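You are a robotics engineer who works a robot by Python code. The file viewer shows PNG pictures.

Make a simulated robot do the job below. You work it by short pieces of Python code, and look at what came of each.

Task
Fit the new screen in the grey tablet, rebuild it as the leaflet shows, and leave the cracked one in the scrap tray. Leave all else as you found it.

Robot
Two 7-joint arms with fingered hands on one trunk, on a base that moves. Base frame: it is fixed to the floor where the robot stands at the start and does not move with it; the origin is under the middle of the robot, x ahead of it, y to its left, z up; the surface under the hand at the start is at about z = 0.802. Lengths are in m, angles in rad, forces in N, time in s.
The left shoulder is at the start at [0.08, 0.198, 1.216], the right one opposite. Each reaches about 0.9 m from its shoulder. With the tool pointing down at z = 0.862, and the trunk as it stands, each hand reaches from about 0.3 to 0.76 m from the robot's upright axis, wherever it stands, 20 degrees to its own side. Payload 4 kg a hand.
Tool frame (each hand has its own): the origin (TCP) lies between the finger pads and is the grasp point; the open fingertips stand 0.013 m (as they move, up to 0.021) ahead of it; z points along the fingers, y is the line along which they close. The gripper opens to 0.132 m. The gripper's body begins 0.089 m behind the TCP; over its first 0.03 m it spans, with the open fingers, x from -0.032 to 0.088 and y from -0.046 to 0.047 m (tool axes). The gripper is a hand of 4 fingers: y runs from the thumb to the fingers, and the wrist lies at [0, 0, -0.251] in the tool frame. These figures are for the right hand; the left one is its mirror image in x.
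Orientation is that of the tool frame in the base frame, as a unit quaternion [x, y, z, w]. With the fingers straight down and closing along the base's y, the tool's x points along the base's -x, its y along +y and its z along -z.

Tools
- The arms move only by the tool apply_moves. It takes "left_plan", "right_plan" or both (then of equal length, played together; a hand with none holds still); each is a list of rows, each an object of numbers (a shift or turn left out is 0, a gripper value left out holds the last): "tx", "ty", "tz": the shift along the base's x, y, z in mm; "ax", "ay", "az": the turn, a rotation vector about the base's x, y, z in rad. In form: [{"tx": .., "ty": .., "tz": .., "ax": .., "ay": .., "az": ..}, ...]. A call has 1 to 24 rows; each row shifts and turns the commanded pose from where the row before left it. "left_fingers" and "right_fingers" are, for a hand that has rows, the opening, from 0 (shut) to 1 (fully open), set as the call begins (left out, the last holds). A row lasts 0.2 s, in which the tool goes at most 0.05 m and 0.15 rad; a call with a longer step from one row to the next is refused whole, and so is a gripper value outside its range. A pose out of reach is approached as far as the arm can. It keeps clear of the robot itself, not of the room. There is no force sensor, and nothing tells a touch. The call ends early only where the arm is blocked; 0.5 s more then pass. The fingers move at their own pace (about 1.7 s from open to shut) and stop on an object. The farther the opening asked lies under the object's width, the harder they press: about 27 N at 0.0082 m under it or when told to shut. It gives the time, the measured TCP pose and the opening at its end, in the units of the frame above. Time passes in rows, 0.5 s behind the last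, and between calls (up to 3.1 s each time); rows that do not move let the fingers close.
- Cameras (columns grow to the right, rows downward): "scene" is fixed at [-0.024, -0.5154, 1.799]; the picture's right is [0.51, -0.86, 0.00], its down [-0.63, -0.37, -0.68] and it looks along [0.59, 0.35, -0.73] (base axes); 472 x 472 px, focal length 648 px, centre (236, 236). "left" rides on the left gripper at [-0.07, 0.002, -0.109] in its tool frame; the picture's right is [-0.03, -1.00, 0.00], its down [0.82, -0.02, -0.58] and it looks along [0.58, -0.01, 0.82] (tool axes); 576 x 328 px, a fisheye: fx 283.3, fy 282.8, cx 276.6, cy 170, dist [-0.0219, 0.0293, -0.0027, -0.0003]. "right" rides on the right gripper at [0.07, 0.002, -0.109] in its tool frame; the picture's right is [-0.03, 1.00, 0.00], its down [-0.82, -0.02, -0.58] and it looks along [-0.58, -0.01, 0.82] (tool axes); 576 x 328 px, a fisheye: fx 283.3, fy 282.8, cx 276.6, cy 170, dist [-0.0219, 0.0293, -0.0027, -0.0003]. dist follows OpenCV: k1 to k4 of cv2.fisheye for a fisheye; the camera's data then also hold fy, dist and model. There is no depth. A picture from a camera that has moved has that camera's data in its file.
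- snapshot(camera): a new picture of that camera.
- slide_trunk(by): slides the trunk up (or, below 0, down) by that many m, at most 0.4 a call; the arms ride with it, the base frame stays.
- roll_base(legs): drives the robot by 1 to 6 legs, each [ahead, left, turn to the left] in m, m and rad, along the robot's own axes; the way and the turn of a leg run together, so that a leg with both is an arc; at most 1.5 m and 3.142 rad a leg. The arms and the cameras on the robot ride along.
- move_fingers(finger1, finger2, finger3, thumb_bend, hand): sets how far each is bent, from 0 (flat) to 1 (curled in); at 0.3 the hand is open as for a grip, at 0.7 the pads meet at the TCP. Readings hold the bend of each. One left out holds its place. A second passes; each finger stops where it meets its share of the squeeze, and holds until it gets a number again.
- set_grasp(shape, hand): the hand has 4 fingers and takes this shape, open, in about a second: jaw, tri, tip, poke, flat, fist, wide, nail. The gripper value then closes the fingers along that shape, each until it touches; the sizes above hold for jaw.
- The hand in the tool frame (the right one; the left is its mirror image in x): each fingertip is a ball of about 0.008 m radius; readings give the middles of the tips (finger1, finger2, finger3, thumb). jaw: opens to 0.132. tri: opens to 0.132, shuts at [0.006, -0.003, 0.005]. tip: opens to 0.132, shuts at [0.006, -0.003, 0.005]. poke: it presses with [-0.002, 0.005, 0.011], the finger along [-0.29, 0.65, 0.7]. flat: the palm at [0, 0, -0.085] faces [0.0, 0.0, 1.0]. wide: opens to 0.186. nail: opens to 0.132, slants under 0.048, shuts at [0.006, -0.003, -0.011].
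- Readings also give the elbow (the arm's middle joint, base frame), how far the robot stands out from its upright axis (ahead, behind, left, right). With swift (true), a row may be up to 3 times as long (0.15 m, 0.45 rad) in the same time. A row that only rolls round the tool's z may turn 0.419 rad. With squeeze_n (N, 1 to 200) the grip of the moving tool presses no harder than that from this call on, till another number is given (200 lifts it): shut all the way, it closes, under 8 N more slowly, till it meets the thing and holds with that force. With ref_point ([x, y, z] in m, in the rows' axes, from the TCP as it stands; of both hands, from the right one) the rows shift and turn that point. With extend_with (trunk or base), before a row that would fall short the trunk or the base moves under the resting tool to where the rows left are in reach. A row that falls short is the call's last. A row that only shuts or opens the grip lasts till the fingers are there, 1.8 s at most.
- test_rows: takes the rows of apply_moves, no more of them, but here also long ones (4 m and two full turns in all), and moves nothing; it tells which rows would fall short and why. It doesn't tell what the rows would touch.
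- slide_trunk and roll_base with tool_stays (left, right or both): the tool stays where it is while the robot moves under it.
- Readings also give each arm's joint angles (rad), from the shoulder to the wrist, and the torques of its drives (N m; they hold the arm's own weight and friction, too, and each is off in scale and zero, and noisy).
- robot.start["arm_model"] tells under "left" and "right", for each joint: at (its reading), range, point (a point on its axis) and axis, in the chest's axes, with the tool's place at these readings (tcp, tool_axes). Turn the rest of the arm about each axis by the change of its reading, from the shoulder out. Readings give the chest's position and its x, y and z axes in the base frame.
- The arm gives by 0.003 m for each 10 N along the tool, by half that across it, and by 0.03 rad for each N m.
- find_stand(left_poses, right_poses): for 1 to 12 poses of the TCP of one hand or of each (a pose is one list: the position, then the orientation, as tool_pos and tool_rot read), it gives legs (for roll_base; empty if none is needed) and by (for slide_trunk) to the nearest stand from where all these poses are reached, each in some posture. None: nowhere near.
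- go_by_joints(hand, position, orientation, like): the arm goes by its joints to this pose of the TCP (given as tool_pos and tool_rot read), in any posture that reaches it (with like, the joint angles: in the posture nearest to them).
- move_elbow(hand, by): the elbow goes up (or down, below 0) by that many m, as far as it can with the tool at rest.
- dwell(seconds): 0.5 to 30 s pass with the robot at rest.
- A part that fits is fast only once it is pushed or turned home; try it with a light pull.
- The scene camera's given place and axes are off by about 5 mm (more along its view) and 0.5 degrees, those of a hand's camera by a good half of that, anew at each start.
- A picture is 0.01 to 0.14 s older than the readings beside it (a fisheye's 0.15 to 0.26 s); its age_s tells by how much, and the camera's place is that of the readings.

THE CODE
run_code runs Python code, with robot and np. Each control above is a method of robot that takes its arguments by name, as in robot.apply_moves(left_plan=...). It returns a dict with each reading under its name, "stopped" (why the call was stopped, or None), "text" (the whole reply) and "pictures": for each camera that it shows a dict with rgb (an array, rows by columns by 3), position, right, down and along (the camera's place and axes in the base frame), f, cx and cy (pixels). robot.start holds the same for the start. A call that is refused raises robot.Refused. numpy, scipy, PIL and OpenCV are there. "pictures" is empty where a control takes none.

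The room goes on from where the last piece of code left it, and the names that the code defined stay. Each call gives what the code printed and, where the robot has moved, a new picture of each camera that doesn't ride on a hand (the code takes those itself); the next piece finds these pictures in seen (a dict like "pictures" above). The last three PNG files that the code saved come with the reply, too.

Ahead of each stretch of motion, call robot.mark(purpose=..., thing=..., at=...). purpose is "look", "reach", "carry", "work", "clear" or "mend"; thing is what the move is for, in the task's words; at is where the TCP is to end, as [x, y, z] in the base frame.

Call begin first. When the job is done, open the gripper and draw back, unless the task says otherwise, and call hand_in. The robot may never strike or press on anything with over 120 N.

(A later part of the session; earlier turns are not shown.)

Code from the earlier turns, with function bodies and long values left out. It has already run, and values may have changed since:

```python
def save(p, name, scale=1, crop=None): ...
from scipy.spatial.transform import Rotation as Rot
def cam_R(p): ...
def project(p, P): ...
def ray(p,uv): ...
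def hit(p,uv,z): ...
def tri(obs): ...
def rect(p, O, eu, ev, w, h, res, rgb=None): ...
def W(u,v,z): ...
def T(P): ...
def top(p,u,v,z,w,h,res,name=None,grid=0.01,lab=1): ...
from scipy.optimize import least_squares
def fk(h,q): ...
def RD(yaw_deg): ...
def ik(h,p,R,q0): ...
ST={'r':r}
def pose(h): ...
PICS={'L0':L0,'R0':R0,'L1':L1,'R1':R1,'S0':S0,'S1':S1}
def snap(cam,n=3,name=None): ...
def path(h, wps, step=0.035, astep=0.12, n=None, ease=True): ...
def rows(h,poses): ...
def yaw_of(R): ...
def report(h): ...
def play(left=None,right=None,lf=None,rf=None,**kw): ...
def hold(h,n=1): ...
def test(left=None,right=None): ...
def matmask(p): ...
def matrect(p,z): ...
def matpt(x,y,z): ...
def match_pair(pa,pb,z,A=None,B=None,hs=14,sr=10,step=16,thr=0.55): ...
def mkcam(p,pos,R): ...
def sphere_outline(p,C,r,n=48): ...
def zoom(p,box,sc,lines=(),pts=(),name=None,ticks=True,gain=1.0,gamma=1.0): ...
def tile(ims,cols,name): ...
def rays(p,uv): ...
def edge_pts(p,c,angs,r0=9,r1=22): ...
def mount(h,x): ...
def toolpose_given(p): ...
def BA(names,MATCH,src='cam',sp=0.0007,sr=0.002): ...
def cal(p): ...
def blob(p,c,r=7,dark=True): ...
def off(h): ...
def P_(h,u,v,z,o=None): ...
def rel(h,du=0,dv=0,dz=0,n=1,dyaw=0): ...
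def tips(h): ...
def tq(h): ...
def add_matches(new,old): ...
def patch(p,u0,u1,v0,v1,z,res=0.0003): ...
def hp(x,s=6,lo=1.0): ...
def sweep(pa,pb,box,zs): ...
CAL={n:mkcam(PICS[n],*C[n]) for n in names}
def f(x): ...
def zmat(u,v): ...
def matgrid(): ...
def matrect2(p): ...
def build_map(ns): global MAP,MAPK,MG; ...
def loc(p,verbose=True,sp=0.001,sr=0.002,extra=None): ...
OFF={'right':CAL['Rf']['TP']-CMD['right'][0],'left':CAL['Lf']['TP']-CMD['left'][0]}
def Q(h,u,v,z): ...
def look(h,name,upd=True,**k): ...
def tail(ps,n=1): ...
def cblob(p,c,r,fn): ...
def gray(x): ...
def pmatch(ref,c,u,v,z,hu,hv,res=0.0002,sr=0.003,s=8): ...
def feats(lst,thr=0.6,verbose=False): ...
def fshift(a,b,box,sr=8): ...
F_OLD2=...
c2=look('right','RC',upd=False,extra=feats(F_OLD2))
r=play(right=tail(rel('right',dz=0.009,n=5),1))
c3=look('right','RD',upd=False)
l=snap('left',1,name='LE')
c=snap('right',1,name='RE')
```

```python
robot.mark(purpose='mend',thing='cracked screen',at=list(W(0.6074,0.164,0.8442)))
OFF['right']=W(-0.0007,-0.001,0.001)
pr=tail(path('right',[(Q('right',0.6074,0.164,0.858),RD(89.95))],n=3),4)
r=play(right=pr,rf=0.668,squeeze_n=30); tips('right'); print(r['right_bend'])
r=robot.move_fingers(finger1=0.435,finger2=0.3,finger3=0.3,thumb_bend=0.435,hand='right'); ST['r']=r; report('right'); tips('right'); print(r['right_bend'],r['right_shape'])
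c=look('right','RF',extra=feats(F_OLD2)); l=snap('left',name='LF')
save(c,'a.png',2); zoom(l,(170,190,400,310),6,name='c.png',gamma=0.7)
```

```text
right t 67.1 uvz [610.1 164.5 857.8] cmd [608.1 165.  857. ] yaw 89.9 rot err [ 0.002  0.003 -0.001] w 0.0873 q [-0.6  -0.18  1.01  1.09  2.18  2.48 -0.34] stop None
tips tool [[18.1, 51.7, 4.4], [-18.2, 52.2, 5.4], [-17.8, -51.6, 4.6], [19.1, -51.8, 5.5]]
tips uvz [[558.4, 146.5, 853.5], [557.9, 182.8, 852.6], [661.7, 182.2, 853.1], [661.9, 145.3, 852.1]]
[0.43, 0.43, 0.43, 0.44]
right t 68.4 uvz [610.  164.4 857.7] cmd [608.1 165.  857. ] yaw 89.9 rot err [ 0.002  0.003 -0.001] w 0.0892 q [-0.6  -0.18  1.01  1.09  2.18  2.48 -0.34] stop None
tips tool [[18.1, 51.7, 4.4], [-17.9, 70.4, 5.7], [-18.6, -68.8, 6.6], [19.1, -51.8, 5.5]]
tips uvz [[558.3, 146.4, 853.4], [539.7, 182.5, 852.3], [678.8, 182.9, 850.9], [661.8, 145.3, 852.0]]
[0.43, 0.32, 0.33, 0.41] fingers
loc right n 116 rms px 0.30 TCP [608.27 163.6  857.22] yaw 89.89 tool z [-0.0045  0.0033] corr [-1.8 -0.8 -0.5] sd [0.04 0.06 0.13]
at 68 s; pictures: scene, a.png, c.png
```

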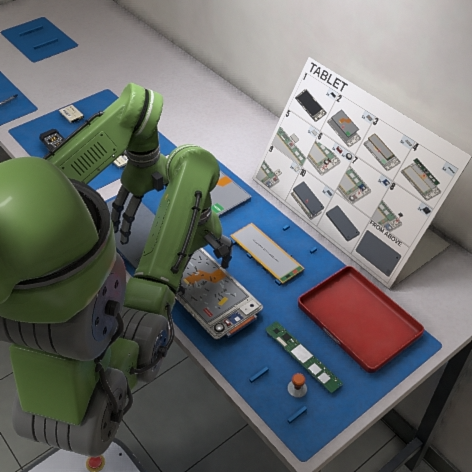

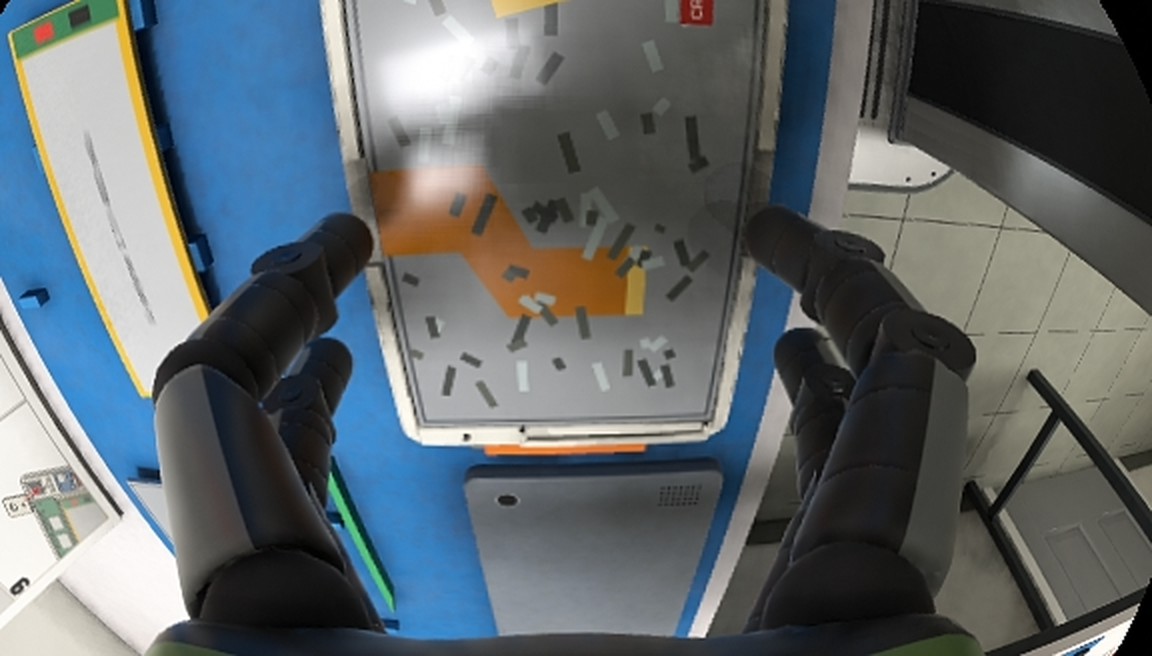

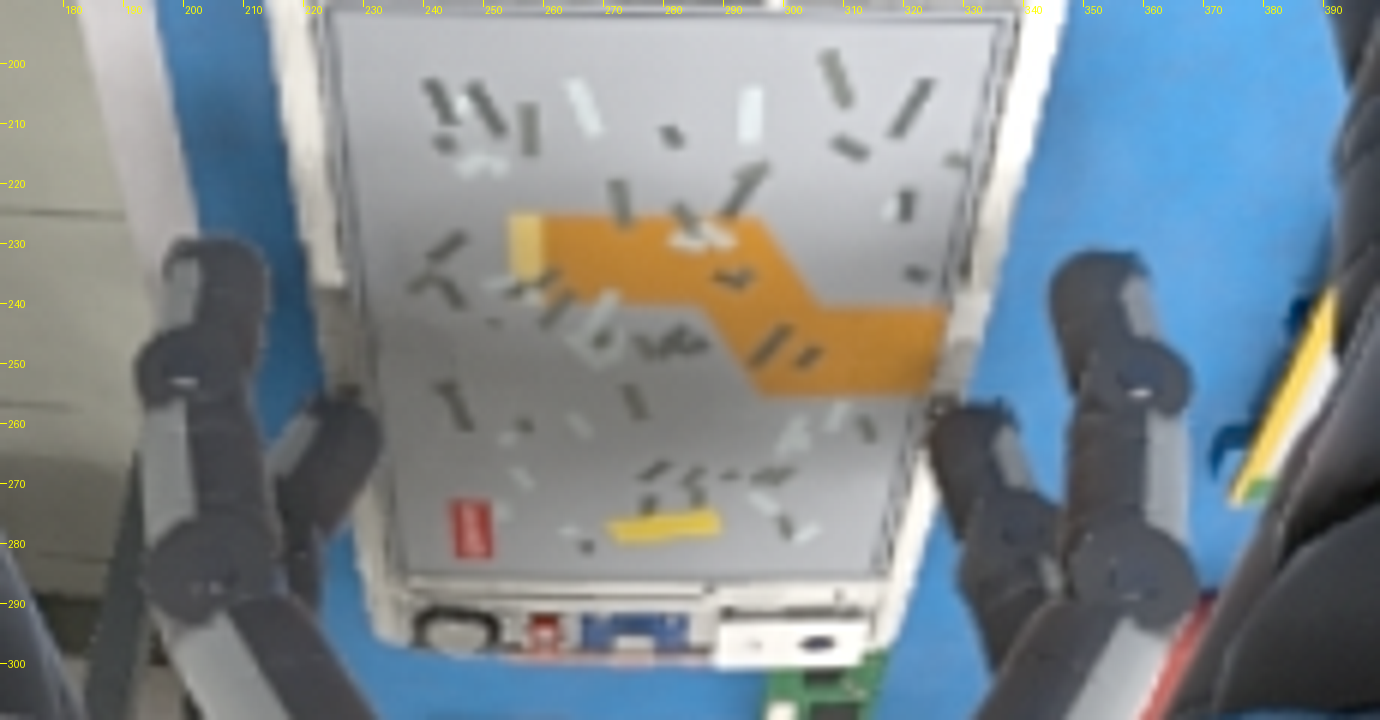

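```python
pr=tail(path('right',[(Q('right',0.6074,0.164,0.850),None),(Q('right',0.6074,0.164,0.8428),None)],n=4),1)
r=play(right=pr); tq('right'); tips('right'); print(r['right_shape'])
c=look('right','RG',upd=False,extra=feats(F_OLD2))
tile([zoom(c,b,9,gamma=0.55) for b in ((135,75,225,165),(340,75,430,165))],2,'a.png')
```

```text
right t 69.9 uvz [606.3 164.9 842.9] cmd [607.2 165.4 842.6] yaw 89.9 rot err [ 0.001  0.002 -0.001] w 0.0863 q [-0.61 -0.18  0.96  1.11  2.22  2.42 -0.3 ] stop None
torques [0.64, 9.12, 11.99, 6.11, -0.01, 0.08, 0.06]
tips tool [[18.1, 51.7, 4.4], [-18.4, 74.1, 4.9], [-17.8, -73.5, 5.4], [17.6, -48.9, 4.2]]
tips uvz [[554.6, 146.9, 838.6], [532.2, 183.5, 838.1], [679.8, 182.6, 837.4], [655.2, 147.3, 838.6]]
fingers
loc right n 107 rms px 0.36 TCP [606.28 164.72 843.09] yaw 89.94 tool z [-0.0033  0.0026] corr [-0.  -0.2  0.2] sd [0.04 0.05 0.11]
at 70 s; pictures: scene, a.png
```

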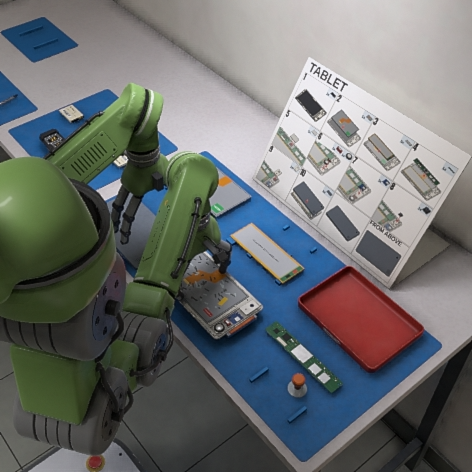

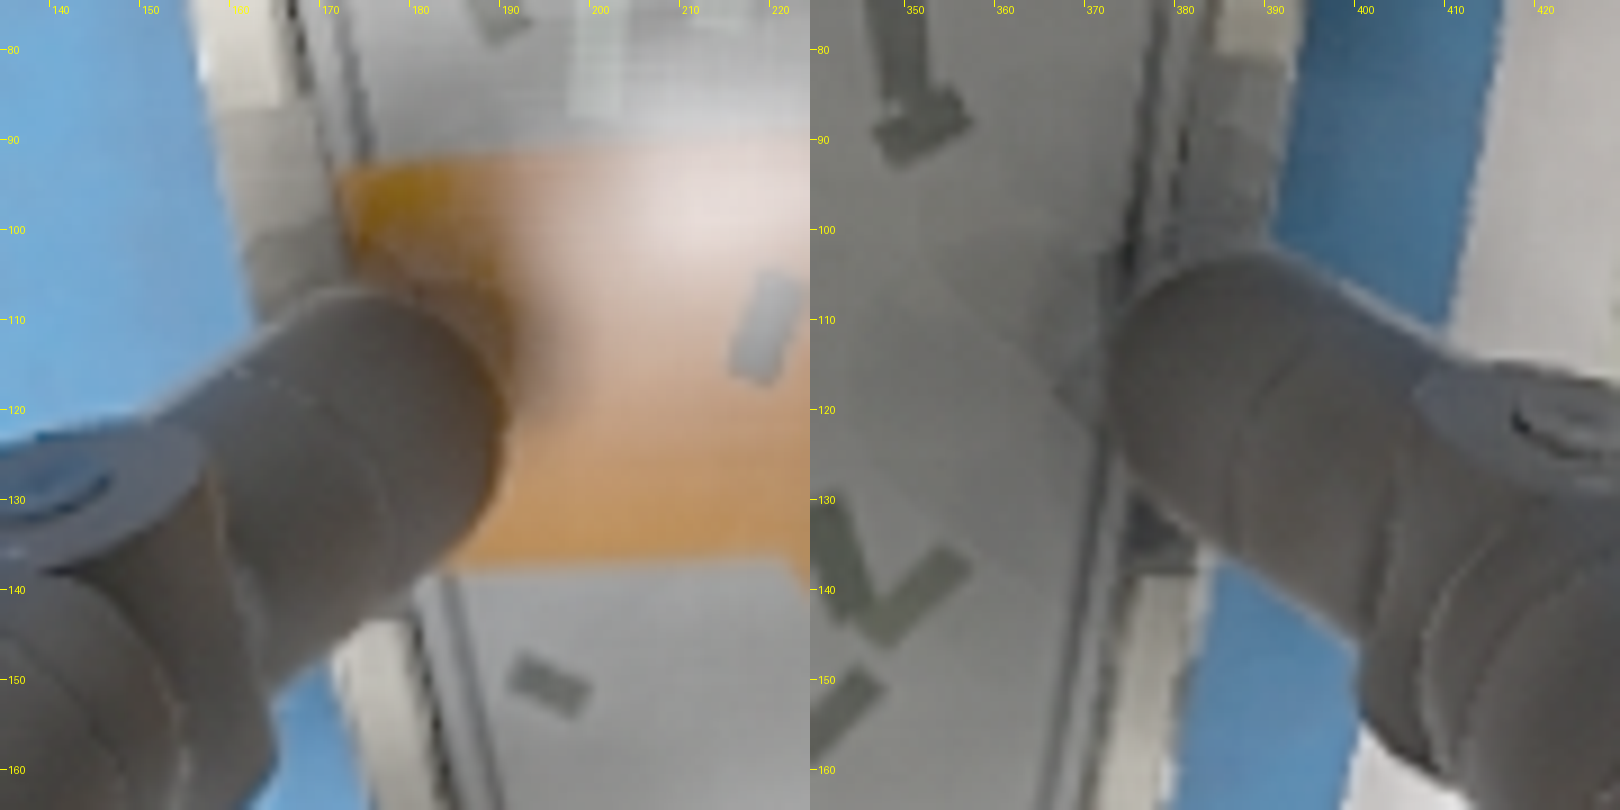

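```python
r=robot.move_fingers(finger1=0.52,thumb_bend=0.52,hand='right'); ST['r']=r; report('right'); tips('right'); print(r['right_bend']); tq('right')
c=look('right','RH',upd=False,extra=feats(F_OLD2)); l=snap('left',name='LH')
tile([zoom(c,b,9,gamma=0.55) for b in ((135,75,225,165),(340,75,430,165))],2,'a.png'); zoom(l,(170,190,400,310),6,name='c.png',gamma=0.7)
print([fshift(PICS['Lz'],PICS['LH'],b,4) for b in ((236,198,272,220),(276,196,326,218))],[fshift(PICS['Lz'],PICS['LH'],b,4) for b in ((236,286,316,300),(208,170,240,188),(310,170,352,188))])
```

```text
right t 70.8 uvz [610.9 164.9 845.6] cmd [607.2 165.4 842.6] yaw 90.0 rot err [-0.001 -0.012  0.001] w 0.0794 q [-0.61 -0.18  0.96  1.12  2.22  2.41 -0.3 ] stop None
tips tool [[18.4, 51.0, 6.0], [-18.4, 74.1, 4.9], [-17.8, -73.5, 5.4], [18.2, -44.3, 7.2]]
tips uvz [[560.0, 146.5, 839.0], [536.9, 183.3, 839.8], [684.5, 182.7, 841.0], [655.3, 146.7, 838.9]]
[0.44, 0.3, 0.3, 0.42]
torques [-1.99, 4.61, 9.05, 4.38, 1.09, 1.82, 0.2]
loc right n 109 rms px 0.34 TCP [610.26 164.69 844.58] yaw 90.06 tool z [0.0071 0.0027] corr [-0.7 -0.2 -1. ] sd [0.04 0.06 0.11]
[(-0.82, 0.09, 0.92), (-0.65, 0.31, 0.93)] [(-0.3, 0.13, 0.96), (-0.66, 0.18, 0.97), (-0.7, 0.16, 0.98)]
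at 71 s; pictures: scene, a.png, c.png
```

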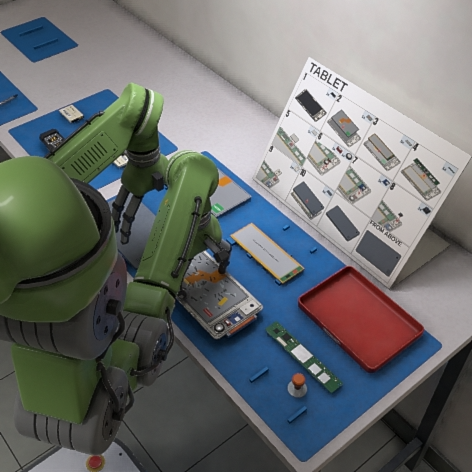

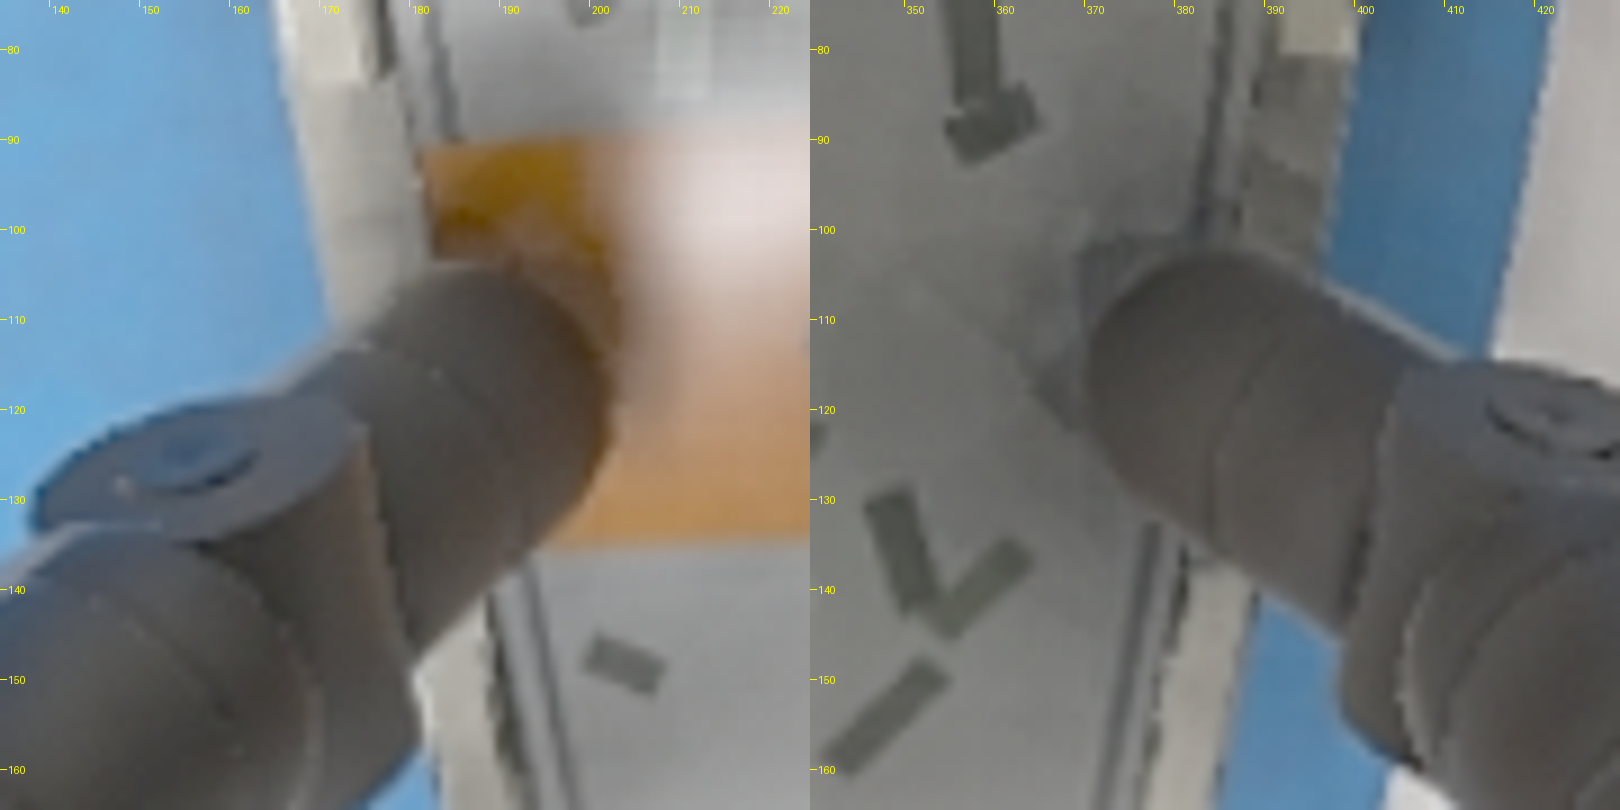

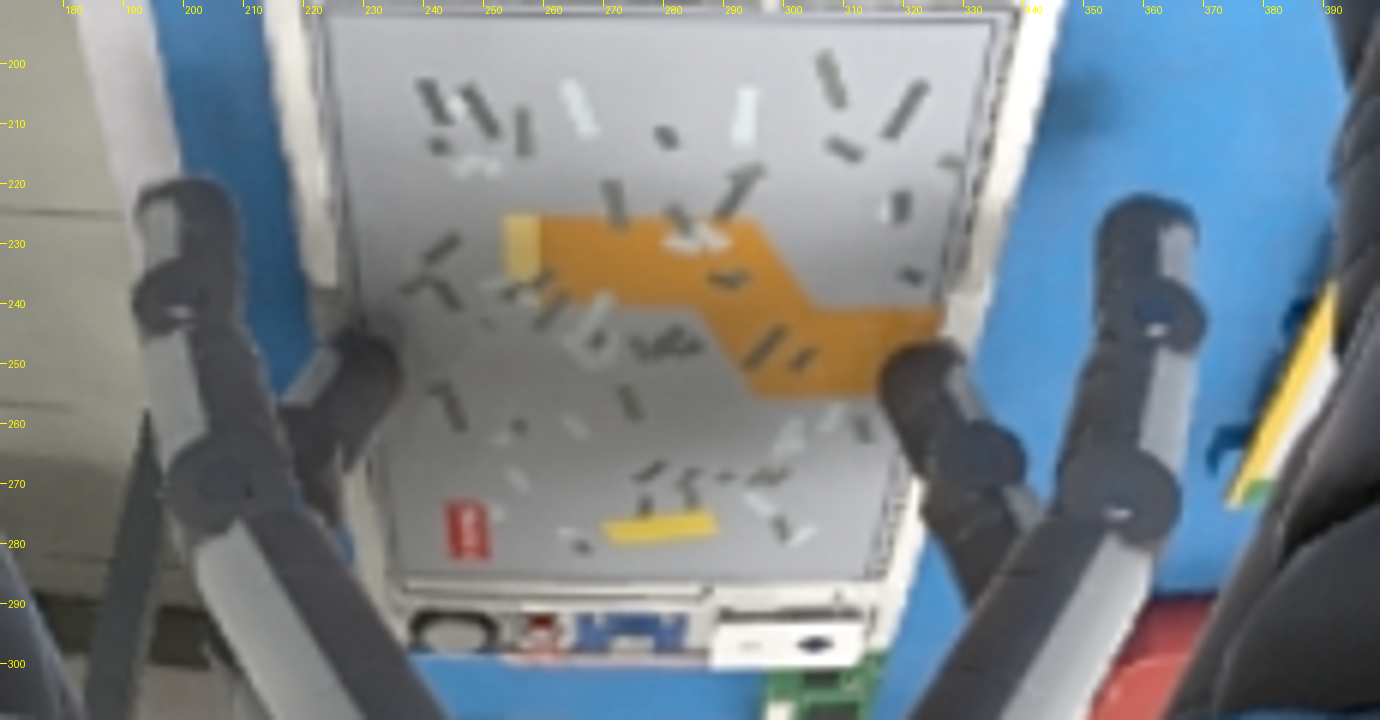

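```python
r=play(right=tail(rel('right',du=0.0036,dz=0.0012,n=2),2)); tq('right'); tips('right'); print(r['right_bend'])
c=look('right','RI',upd=False,extra=feats(F_OLD2)); l=snap('left',name='LI')
tile([zoom(c,b,9,gamma=0.55) for b in ((135,75,225,165),(340,75,430,165))],2,'a.png')
print([fshift(PICS['Lz'],PICS['LI'],b,4) for b in ((236,198,272,220),(276,196,326,218))],[fshift(PICS['Lz'],PICS['LI'],b,4) for b in ((236,286,316,300),(208,170,240,188),(310,170,352,188))])
```

```text
right t 71.7 uvz [612.7 165.5 844.8] cmd [610.8 165.4 843.8] yaw 90.1 rot err [-0.    -0.014  0.002] w 0.0794 q [-0.61 -0.17  0.95  1.11  2.22  2.41 -0.3 ] stop None
torques [-1.09, 6.99, 10.06, 5.11, 0.84, 1.22, 0.18]
tips tool [[17.7, 53.0, 6.6], [-18.4, 74.1, 4.9], [-17.8, -73.5, 5.4], [19.5, -40.5, 6.6]]
tips uvz [[559.8, 147.8, 837.4], [538.7, 183.9, 838.8], [686.3, 183.4, 840.5], [653.3, 146.1, 838.8]]
[0.43, 0.3, 0.3, 0.42]
loc right n 112 rms px 0.38 TCP [612.64 164.74 845.03] yaw 90.09 tool z [0.0127 0.0025] corr [-0.1 -0.8  0.2] sd [0.04 0.06 0.11]
[(-0.01, 0.01, 0.95), (0.0, -0.11, 0.97)] [(0.07, -0.07, 0.98), (-0.01, -0.26, 0.99), (0.15, -0.12, 0.98)]
at 72 s; pictures: scene, a.png
```

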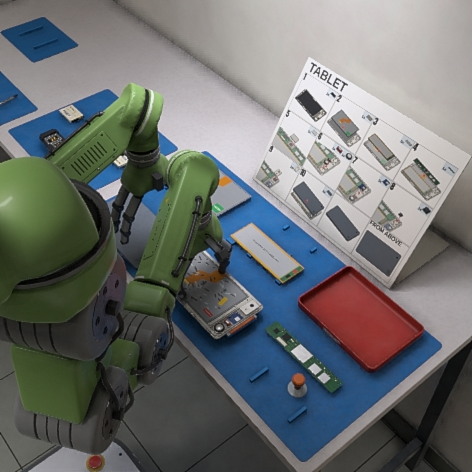

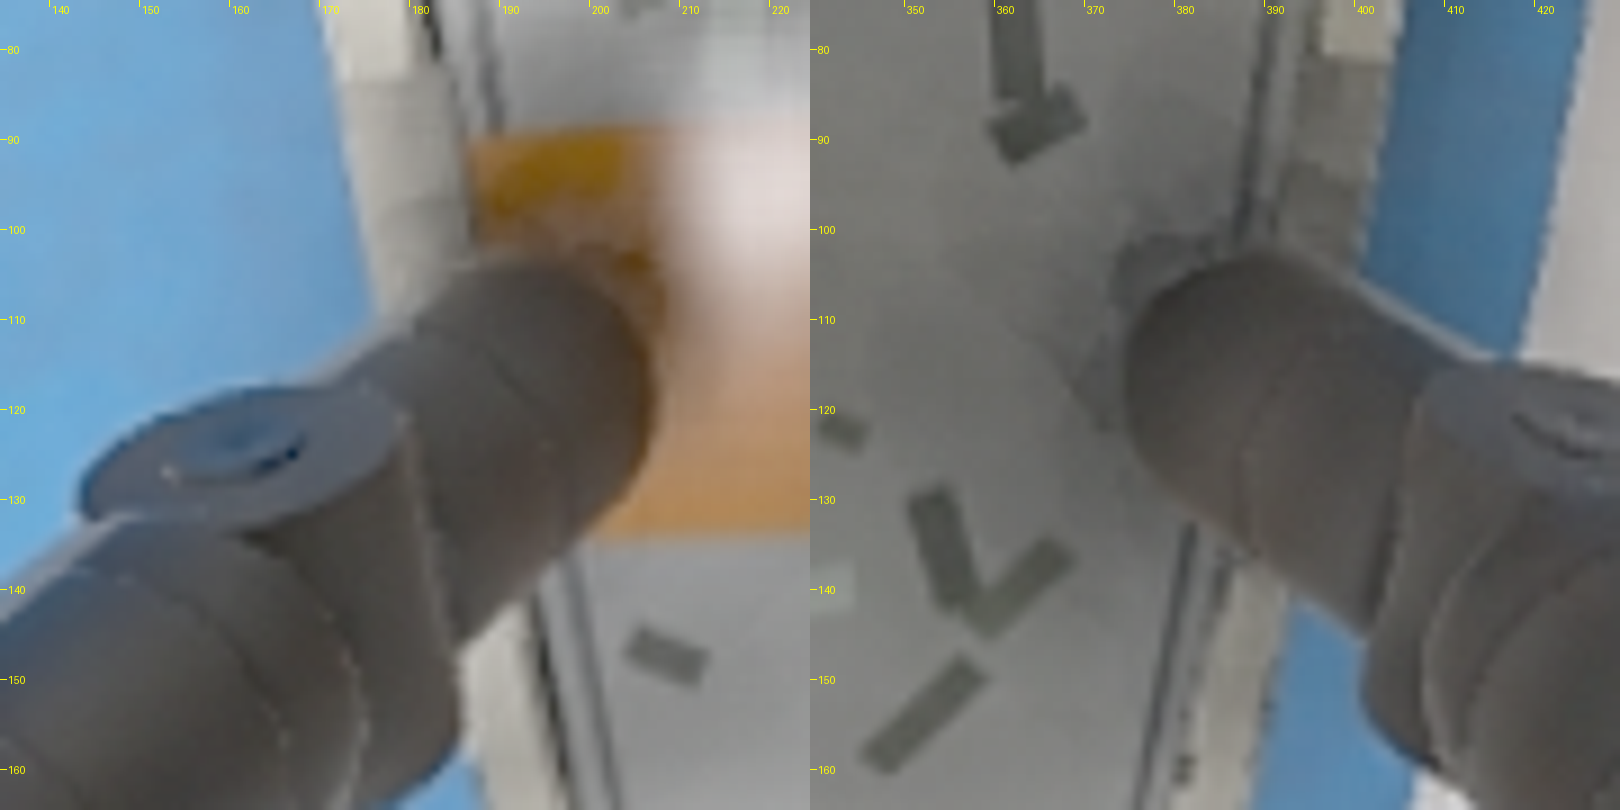

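```python
robot.mark(purpose='work',thing='cracked screen',at=list(W(0.611,0.165,0.852)))
r=play(right=tail(rel('right',du=0.0006,dz=0.008,n=5),1)); tq('right'); tips('right'); print(r['right_bend'])
c3=look('right','RJ',upd=False); l=snap('left',name='LJ')
tile([zoom(x,(130,0,440,260),3,gamma=0.55) for x in (c,c3)],2,'a.png'); zoom(l,(170,170,400,310),6,name='c.png',gamma=0.7)
```

```text
right t 73.0 uvz [612.5 164.1 851.8] cmd [611.4 165.4 851.8] yaw 89.6 rot err [-0.001 -0.004 -0.005] w 0.0795 q [-0.6  -0.17  0.98  1.1   2.19  2.44 -0.32] stop None
torques [-0.25, 7.97, 11.66, 5.78, 0.59, 0.99, -0.05]
tips tool [[18.1, 54.6, 6.5], [-18.4, 74.1, 4.9], [-17.8, -73.5, 5.4], [19.5, -40.5, 6.6]]
tips uvz [[557.8, 146.3, 845.1], [538.6, 182.9, 846.6], [686.2, 181.4, 846.7], [652.9, 144.3, 845.4]]
[0.42, 0.3, 0.3, 0.42]
loc right n 113 rms px 0.30 TCP [612.3  164.67 851.08] yaw 89.68 tool z [0.004  0.0001] corr [-0.2  0.6 -0.7] sd [0.11 0.13 0.23]
at 73 s; pictures: scene, a.png, c.png
```

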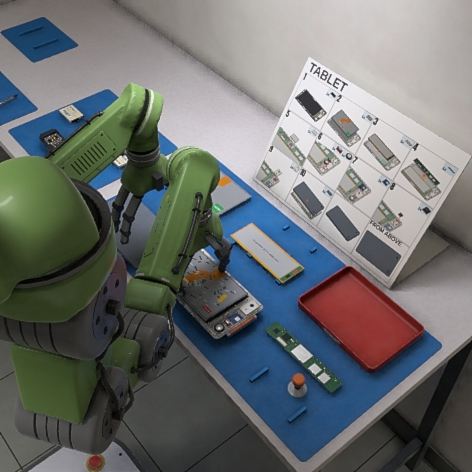

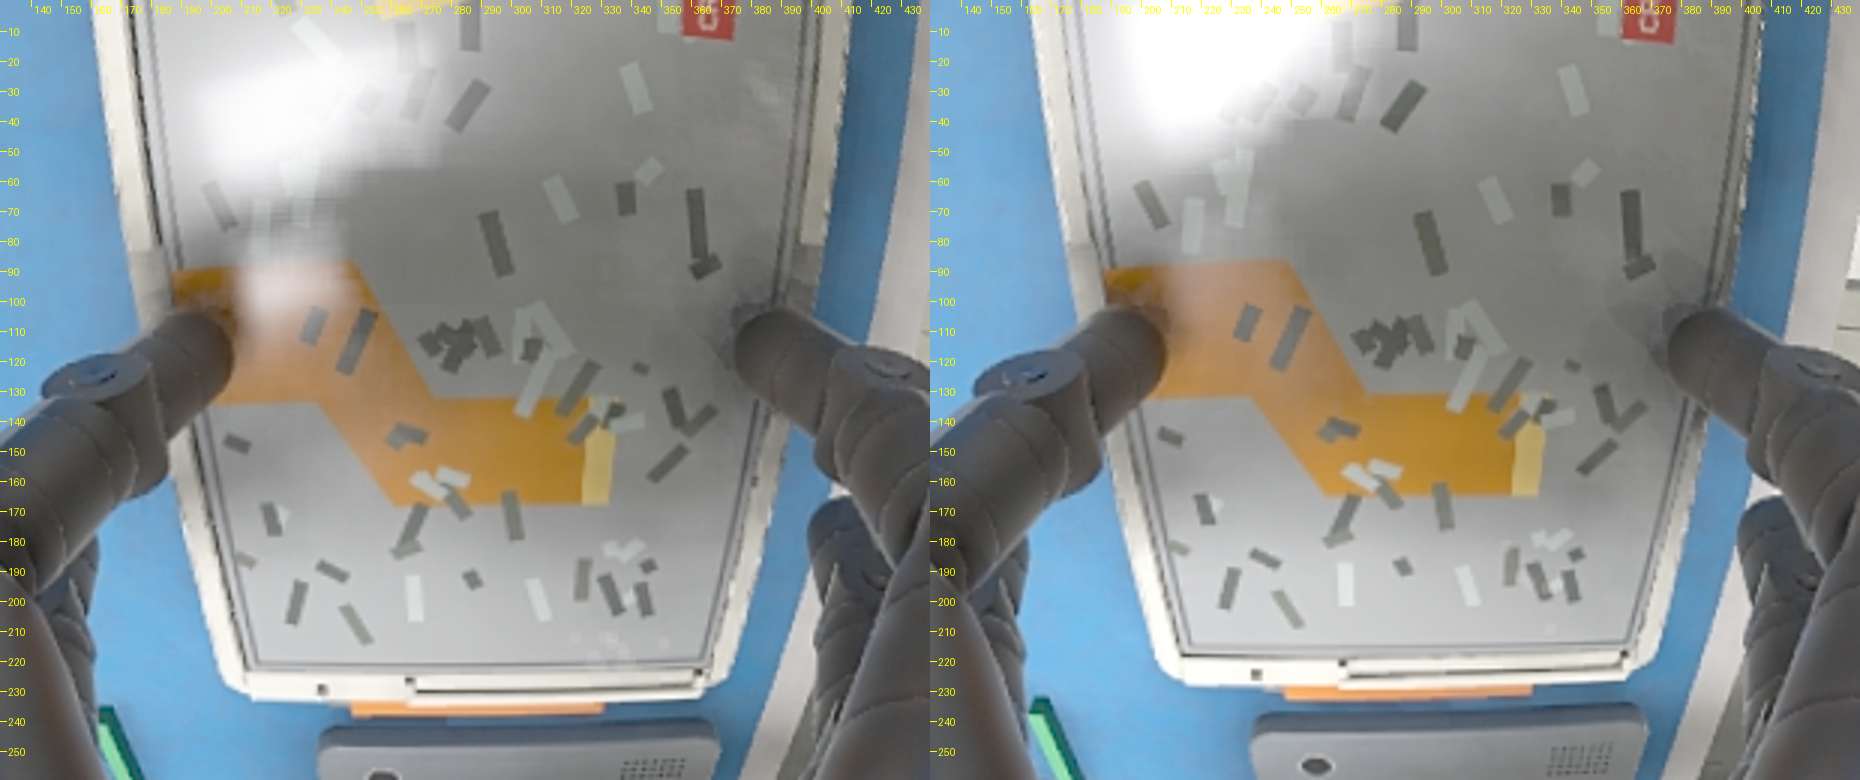

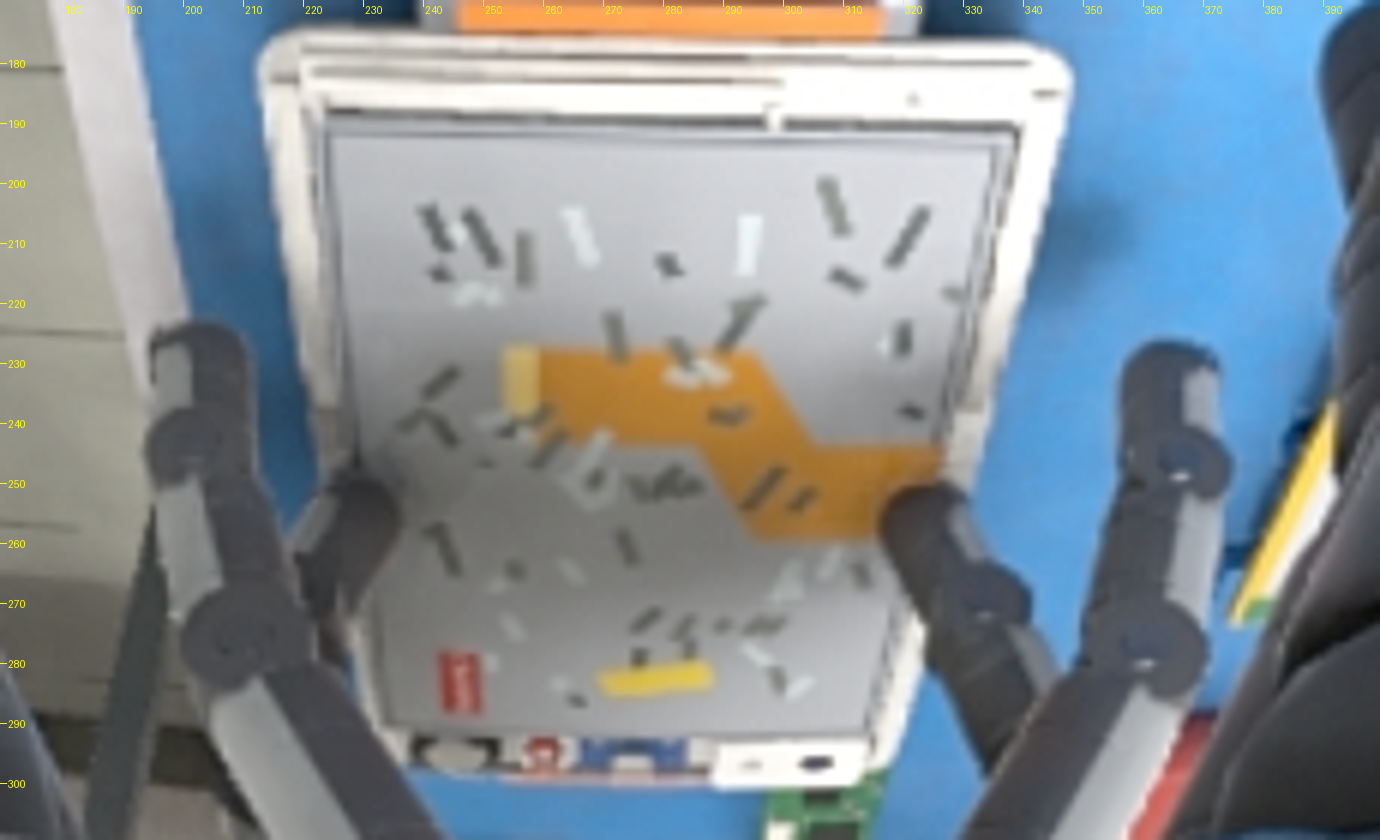

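```python
r=play(right=tail(rel('right',du=0.0012,dv=-0.002,dz=0.006,n=4),1)); tq('right'); tips('right'); print(r['right_bend'])
c4=look('right','RK',upd=False); l=snap('left',name='LK')
tile([zoom(x,(130,0,440,260),3,gamma=0.55) for x in (c3,c4)],2,'a.png'); zoom(l,(170,170,400,310),6,name='c.png',gamma=0.7)
```

```text
right t 74.4 uvz [611.5 162.9 858.2] cmd [612.6 163.4 857.8] yaw 89.7 rot err [ 0.001  0.004 -0.004] w 0.0388 q [-0.6  -0.18  1.    1.09  2.18  2.47 -0.35] stop None
torques [-0.07, 9.19, 12.63, 6.92, -0.14, -0.01, 0.05]
tips tool [[18.3, 35.0, 5.1], [-18.4, 74.1, 4.9], [-17.8, -73.5, 5.4], [17.9, -17.4, 2.8]]
tips uvz [[576.4, 144.8, 853.2], [537.4, 181.7, 853.6], [685.0, 180.4, 852.5], [628.8, 145.0, 855.3]]
[0.53, 0.3, 0.3, 0.61]
loc right n 120 rms px 0.29 TCP [611.72 162.69 857.9 ] yaw 89.84 tool z [-0.0055  0.0018] corr [ 0.3 -0.2 -0.3] sd [0.11 0.14 0.24]
at 74 s; pictures: scene, a.png, c.png
```

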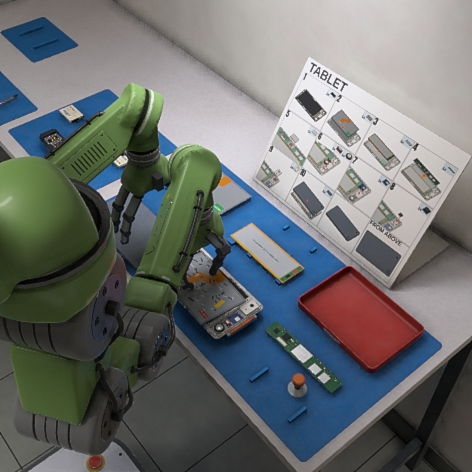

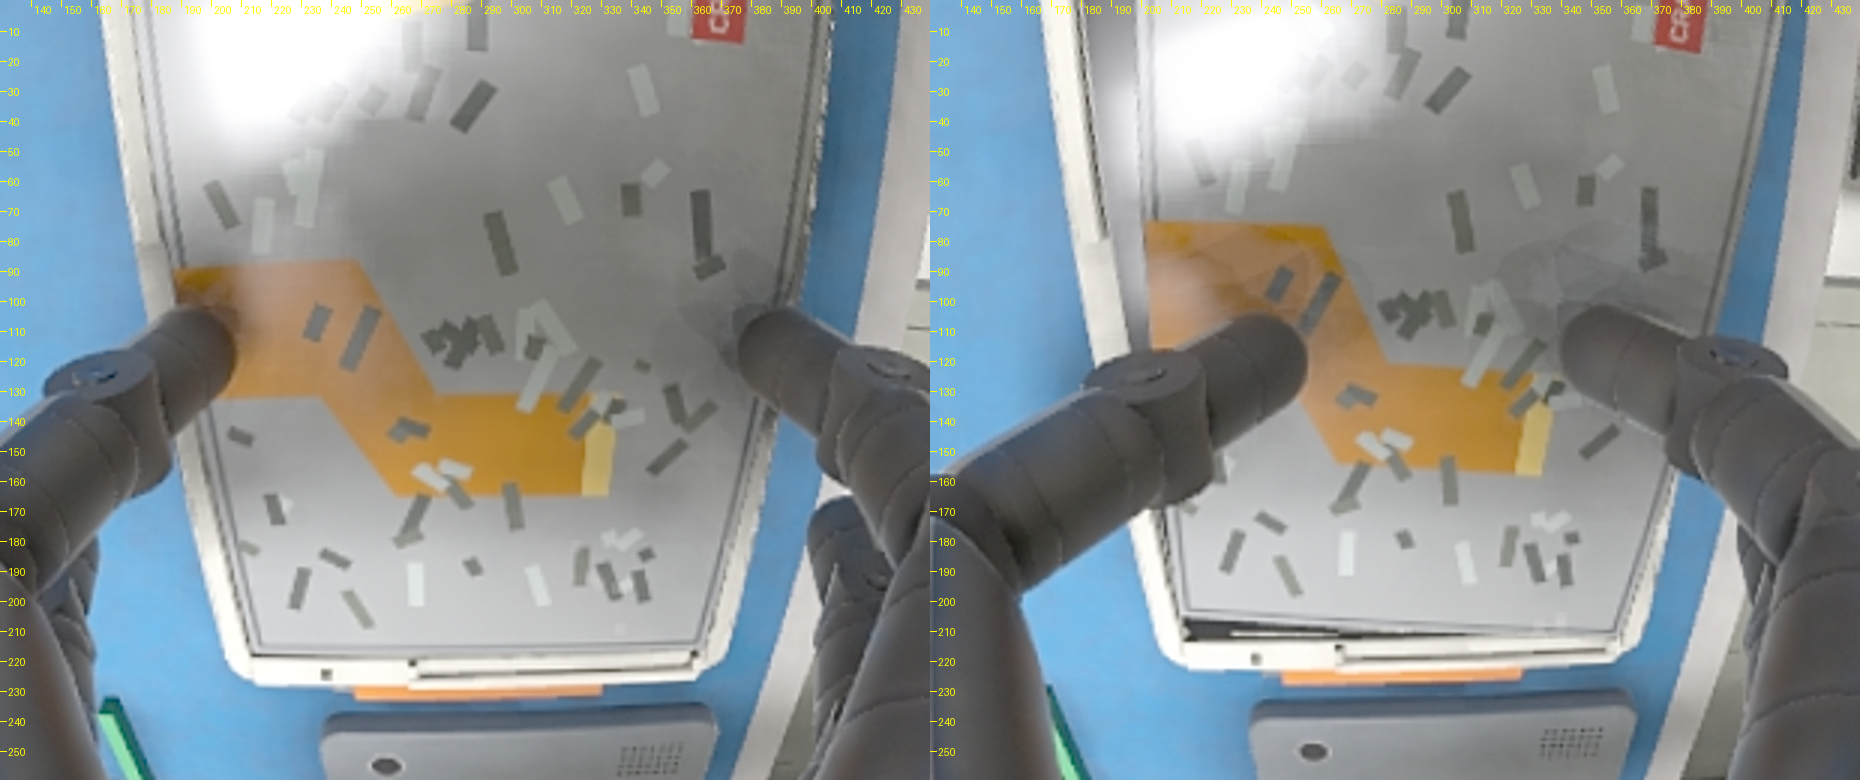

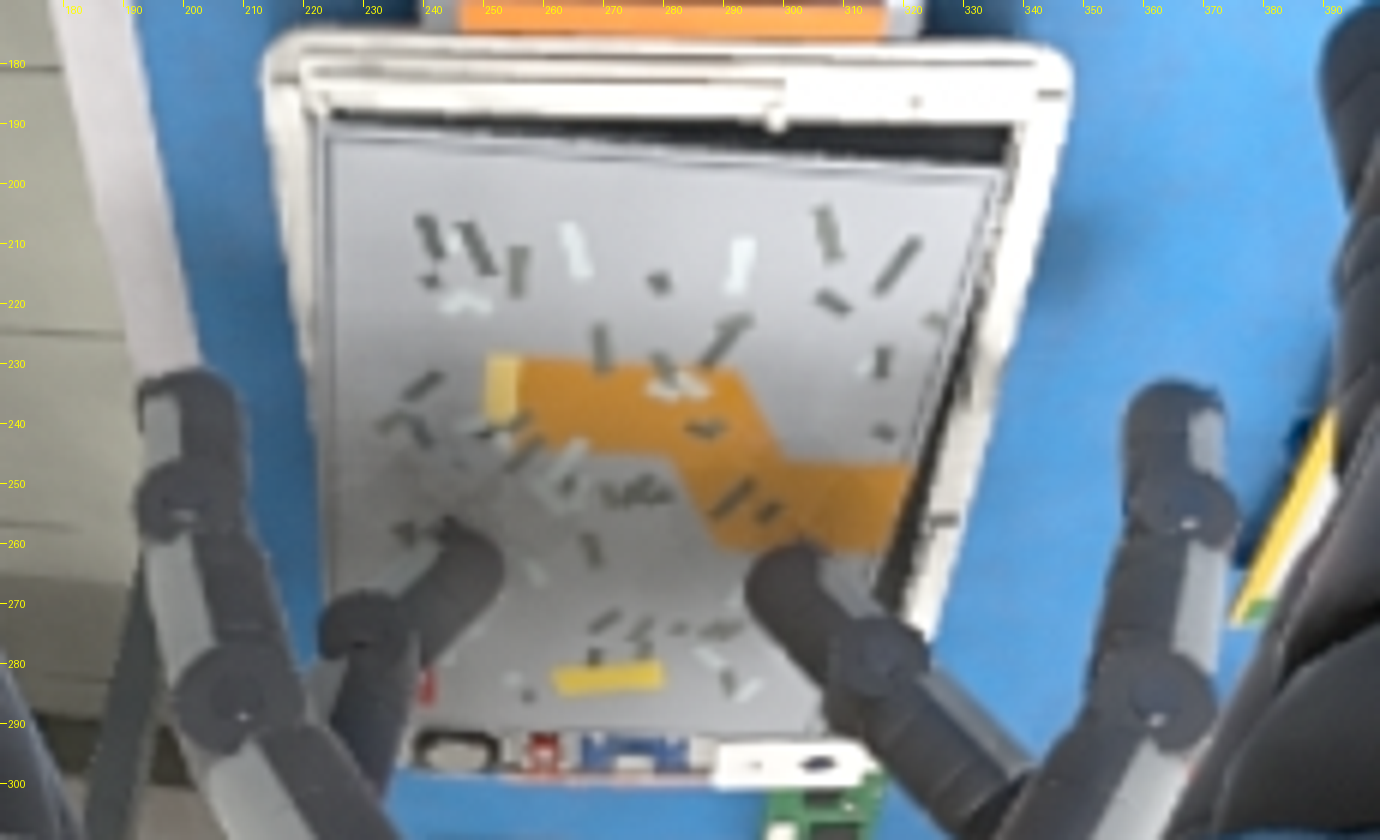

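```python
def Tm(x,C0):
    # object pose: shift x[:3] (uvz), rotvec x[3:] (uvz axes) about C0
    R=Rot.from_rotvec(W(*x[3:])).as_matrix(); return R, C0+W(*x[:3])-R@C0
def vcam(c,R,t): return mkcam(c,R.T@(c['position']-t),R.T@cam_R(c))
def objpose(cams,fl,C0,x0,srs=(0.005,0.002,0.0015),thr=0.55,prior=(0.01,0.01,0.01,0.2,0.2,0.2),verbose=True):
    x=np.array(x0,float); x00=x.copy()
    for sr in srs:
        R,t=Tm(x,C0); ob=[]
        for c in cams:
            vc=vcam(c,R,t)
            for ref,u,v,z,hu,hv in fl:
                q=project(vc,W(u,v,z))
                if not(8<q[0]<568 and 8<q[1]<310): continue
                du,dv,s=pmatch(CAL[ref],vc,u,v,z,hu,hv,sr=sr)
                if s>thr: ob.append((c,W(u,v,z),project(vc,W(u+du,v+dv,z))))
        def f(x):
            R,t=Tm(x,C0); e=np.concatenate([project(c,R@X+t)-U for c,X,U in ob])/0.3
            return np.r_[e/(1+(e/1.5)**2)**0.25,(x-x00)/np.array(prior)]
        s_=least_squares(f,x,x_scale=0.001); x=s_.x
    R,t=Tm(x,C0); e=np.array([project(c,R@X+t)-U for c,X,U in ob]); sd=np.sqrt(np.diag(np.linalg.inv(s_.jac.T@s_.jac)))
    if verbose: print('obj n',[sum(o[0] is c for o in ob) for c in cams],'rms %.2f'%np.sqrt((e**2).mean()),'shift mm',(x[:3]*1000).round(2),'rot deg',np.degrees(x[3:]).round(2),'sd',(sd[:3]*1000).round(2),np.degrees(sd[3:]).round(2))
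    return x
lK=loc(PICS['LK']); CAL['LK']=lK
C_OLD=W(0.6074,0.146,0.8312)
F_OLD3=F_OLD2+[('Rz',0.583,0.205,0.8312,0.012,0.012),('Rz',0.62,0.2,0.8312,0.012,0.012),('Rz',0.645,0.18,0.8312,0.009,0.012),('Ro',0.612,0.09,0.8312,0.013,0.01)]
xo=objpose([CAL['RK'],lK],F_OLD3,C_OLD,[-0.007,-0.003,0.003,-0.04,0,-0.08])
R_,t_=Tm(xo,C_OLD)
cor=[W(u,v,z) for z in (0.8312,0.8286) for u,v in((0.5575,0.069),(0.6573,0.069),(0.6573,0.223),(0.5575,0.223))]
for X in cor: print((T(R_@X+t_)*1000).round(1))
ol=np.array([R_@X+t_ for X in cor[:4]+cor[:1]]); ol=np.concatenate([np.linspace(ol[i],ol[i+1],20) for i in range(4)])
zoom(CAL['RK'],(130,0,470,260),4,[project(CAL['RK'],ol)],name='a.png'); zoom(lK,(170,170,400,310),6,[project(lK,ol)],name='b.png')
sc=snap('scene'); zoom(sc,(150,230,290,350),7,name='c.png')
```

```text
loc left n 117 rms px 0.33 TCP [600.31 301.54 901.29] yaw 89.96 tool z [-0.0006  0.0041] corr [-0.1 -0.8  0.1] sd [0.16 0.15 0.25]
obj n [14, 12] rms 0.23 shift mm [-6.28 -3.06  3.34] rot deg [-1.67  1.31 -4.94] sd [0.05 0.06 0.13] [0.16 0.2  0.06]
[544.8  70.6 837.9]
[644.2  62.  835.8]
[657.4 215.3 831.2]
[558.  223.9 833.3]
[544.8  70.5 835.3]
[644.2  61.9 833.2]
[657.4 215.2 828.6]
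[558.  223.9 830.7]
at 74 s; pictures: a.png, b.png, c.png
```

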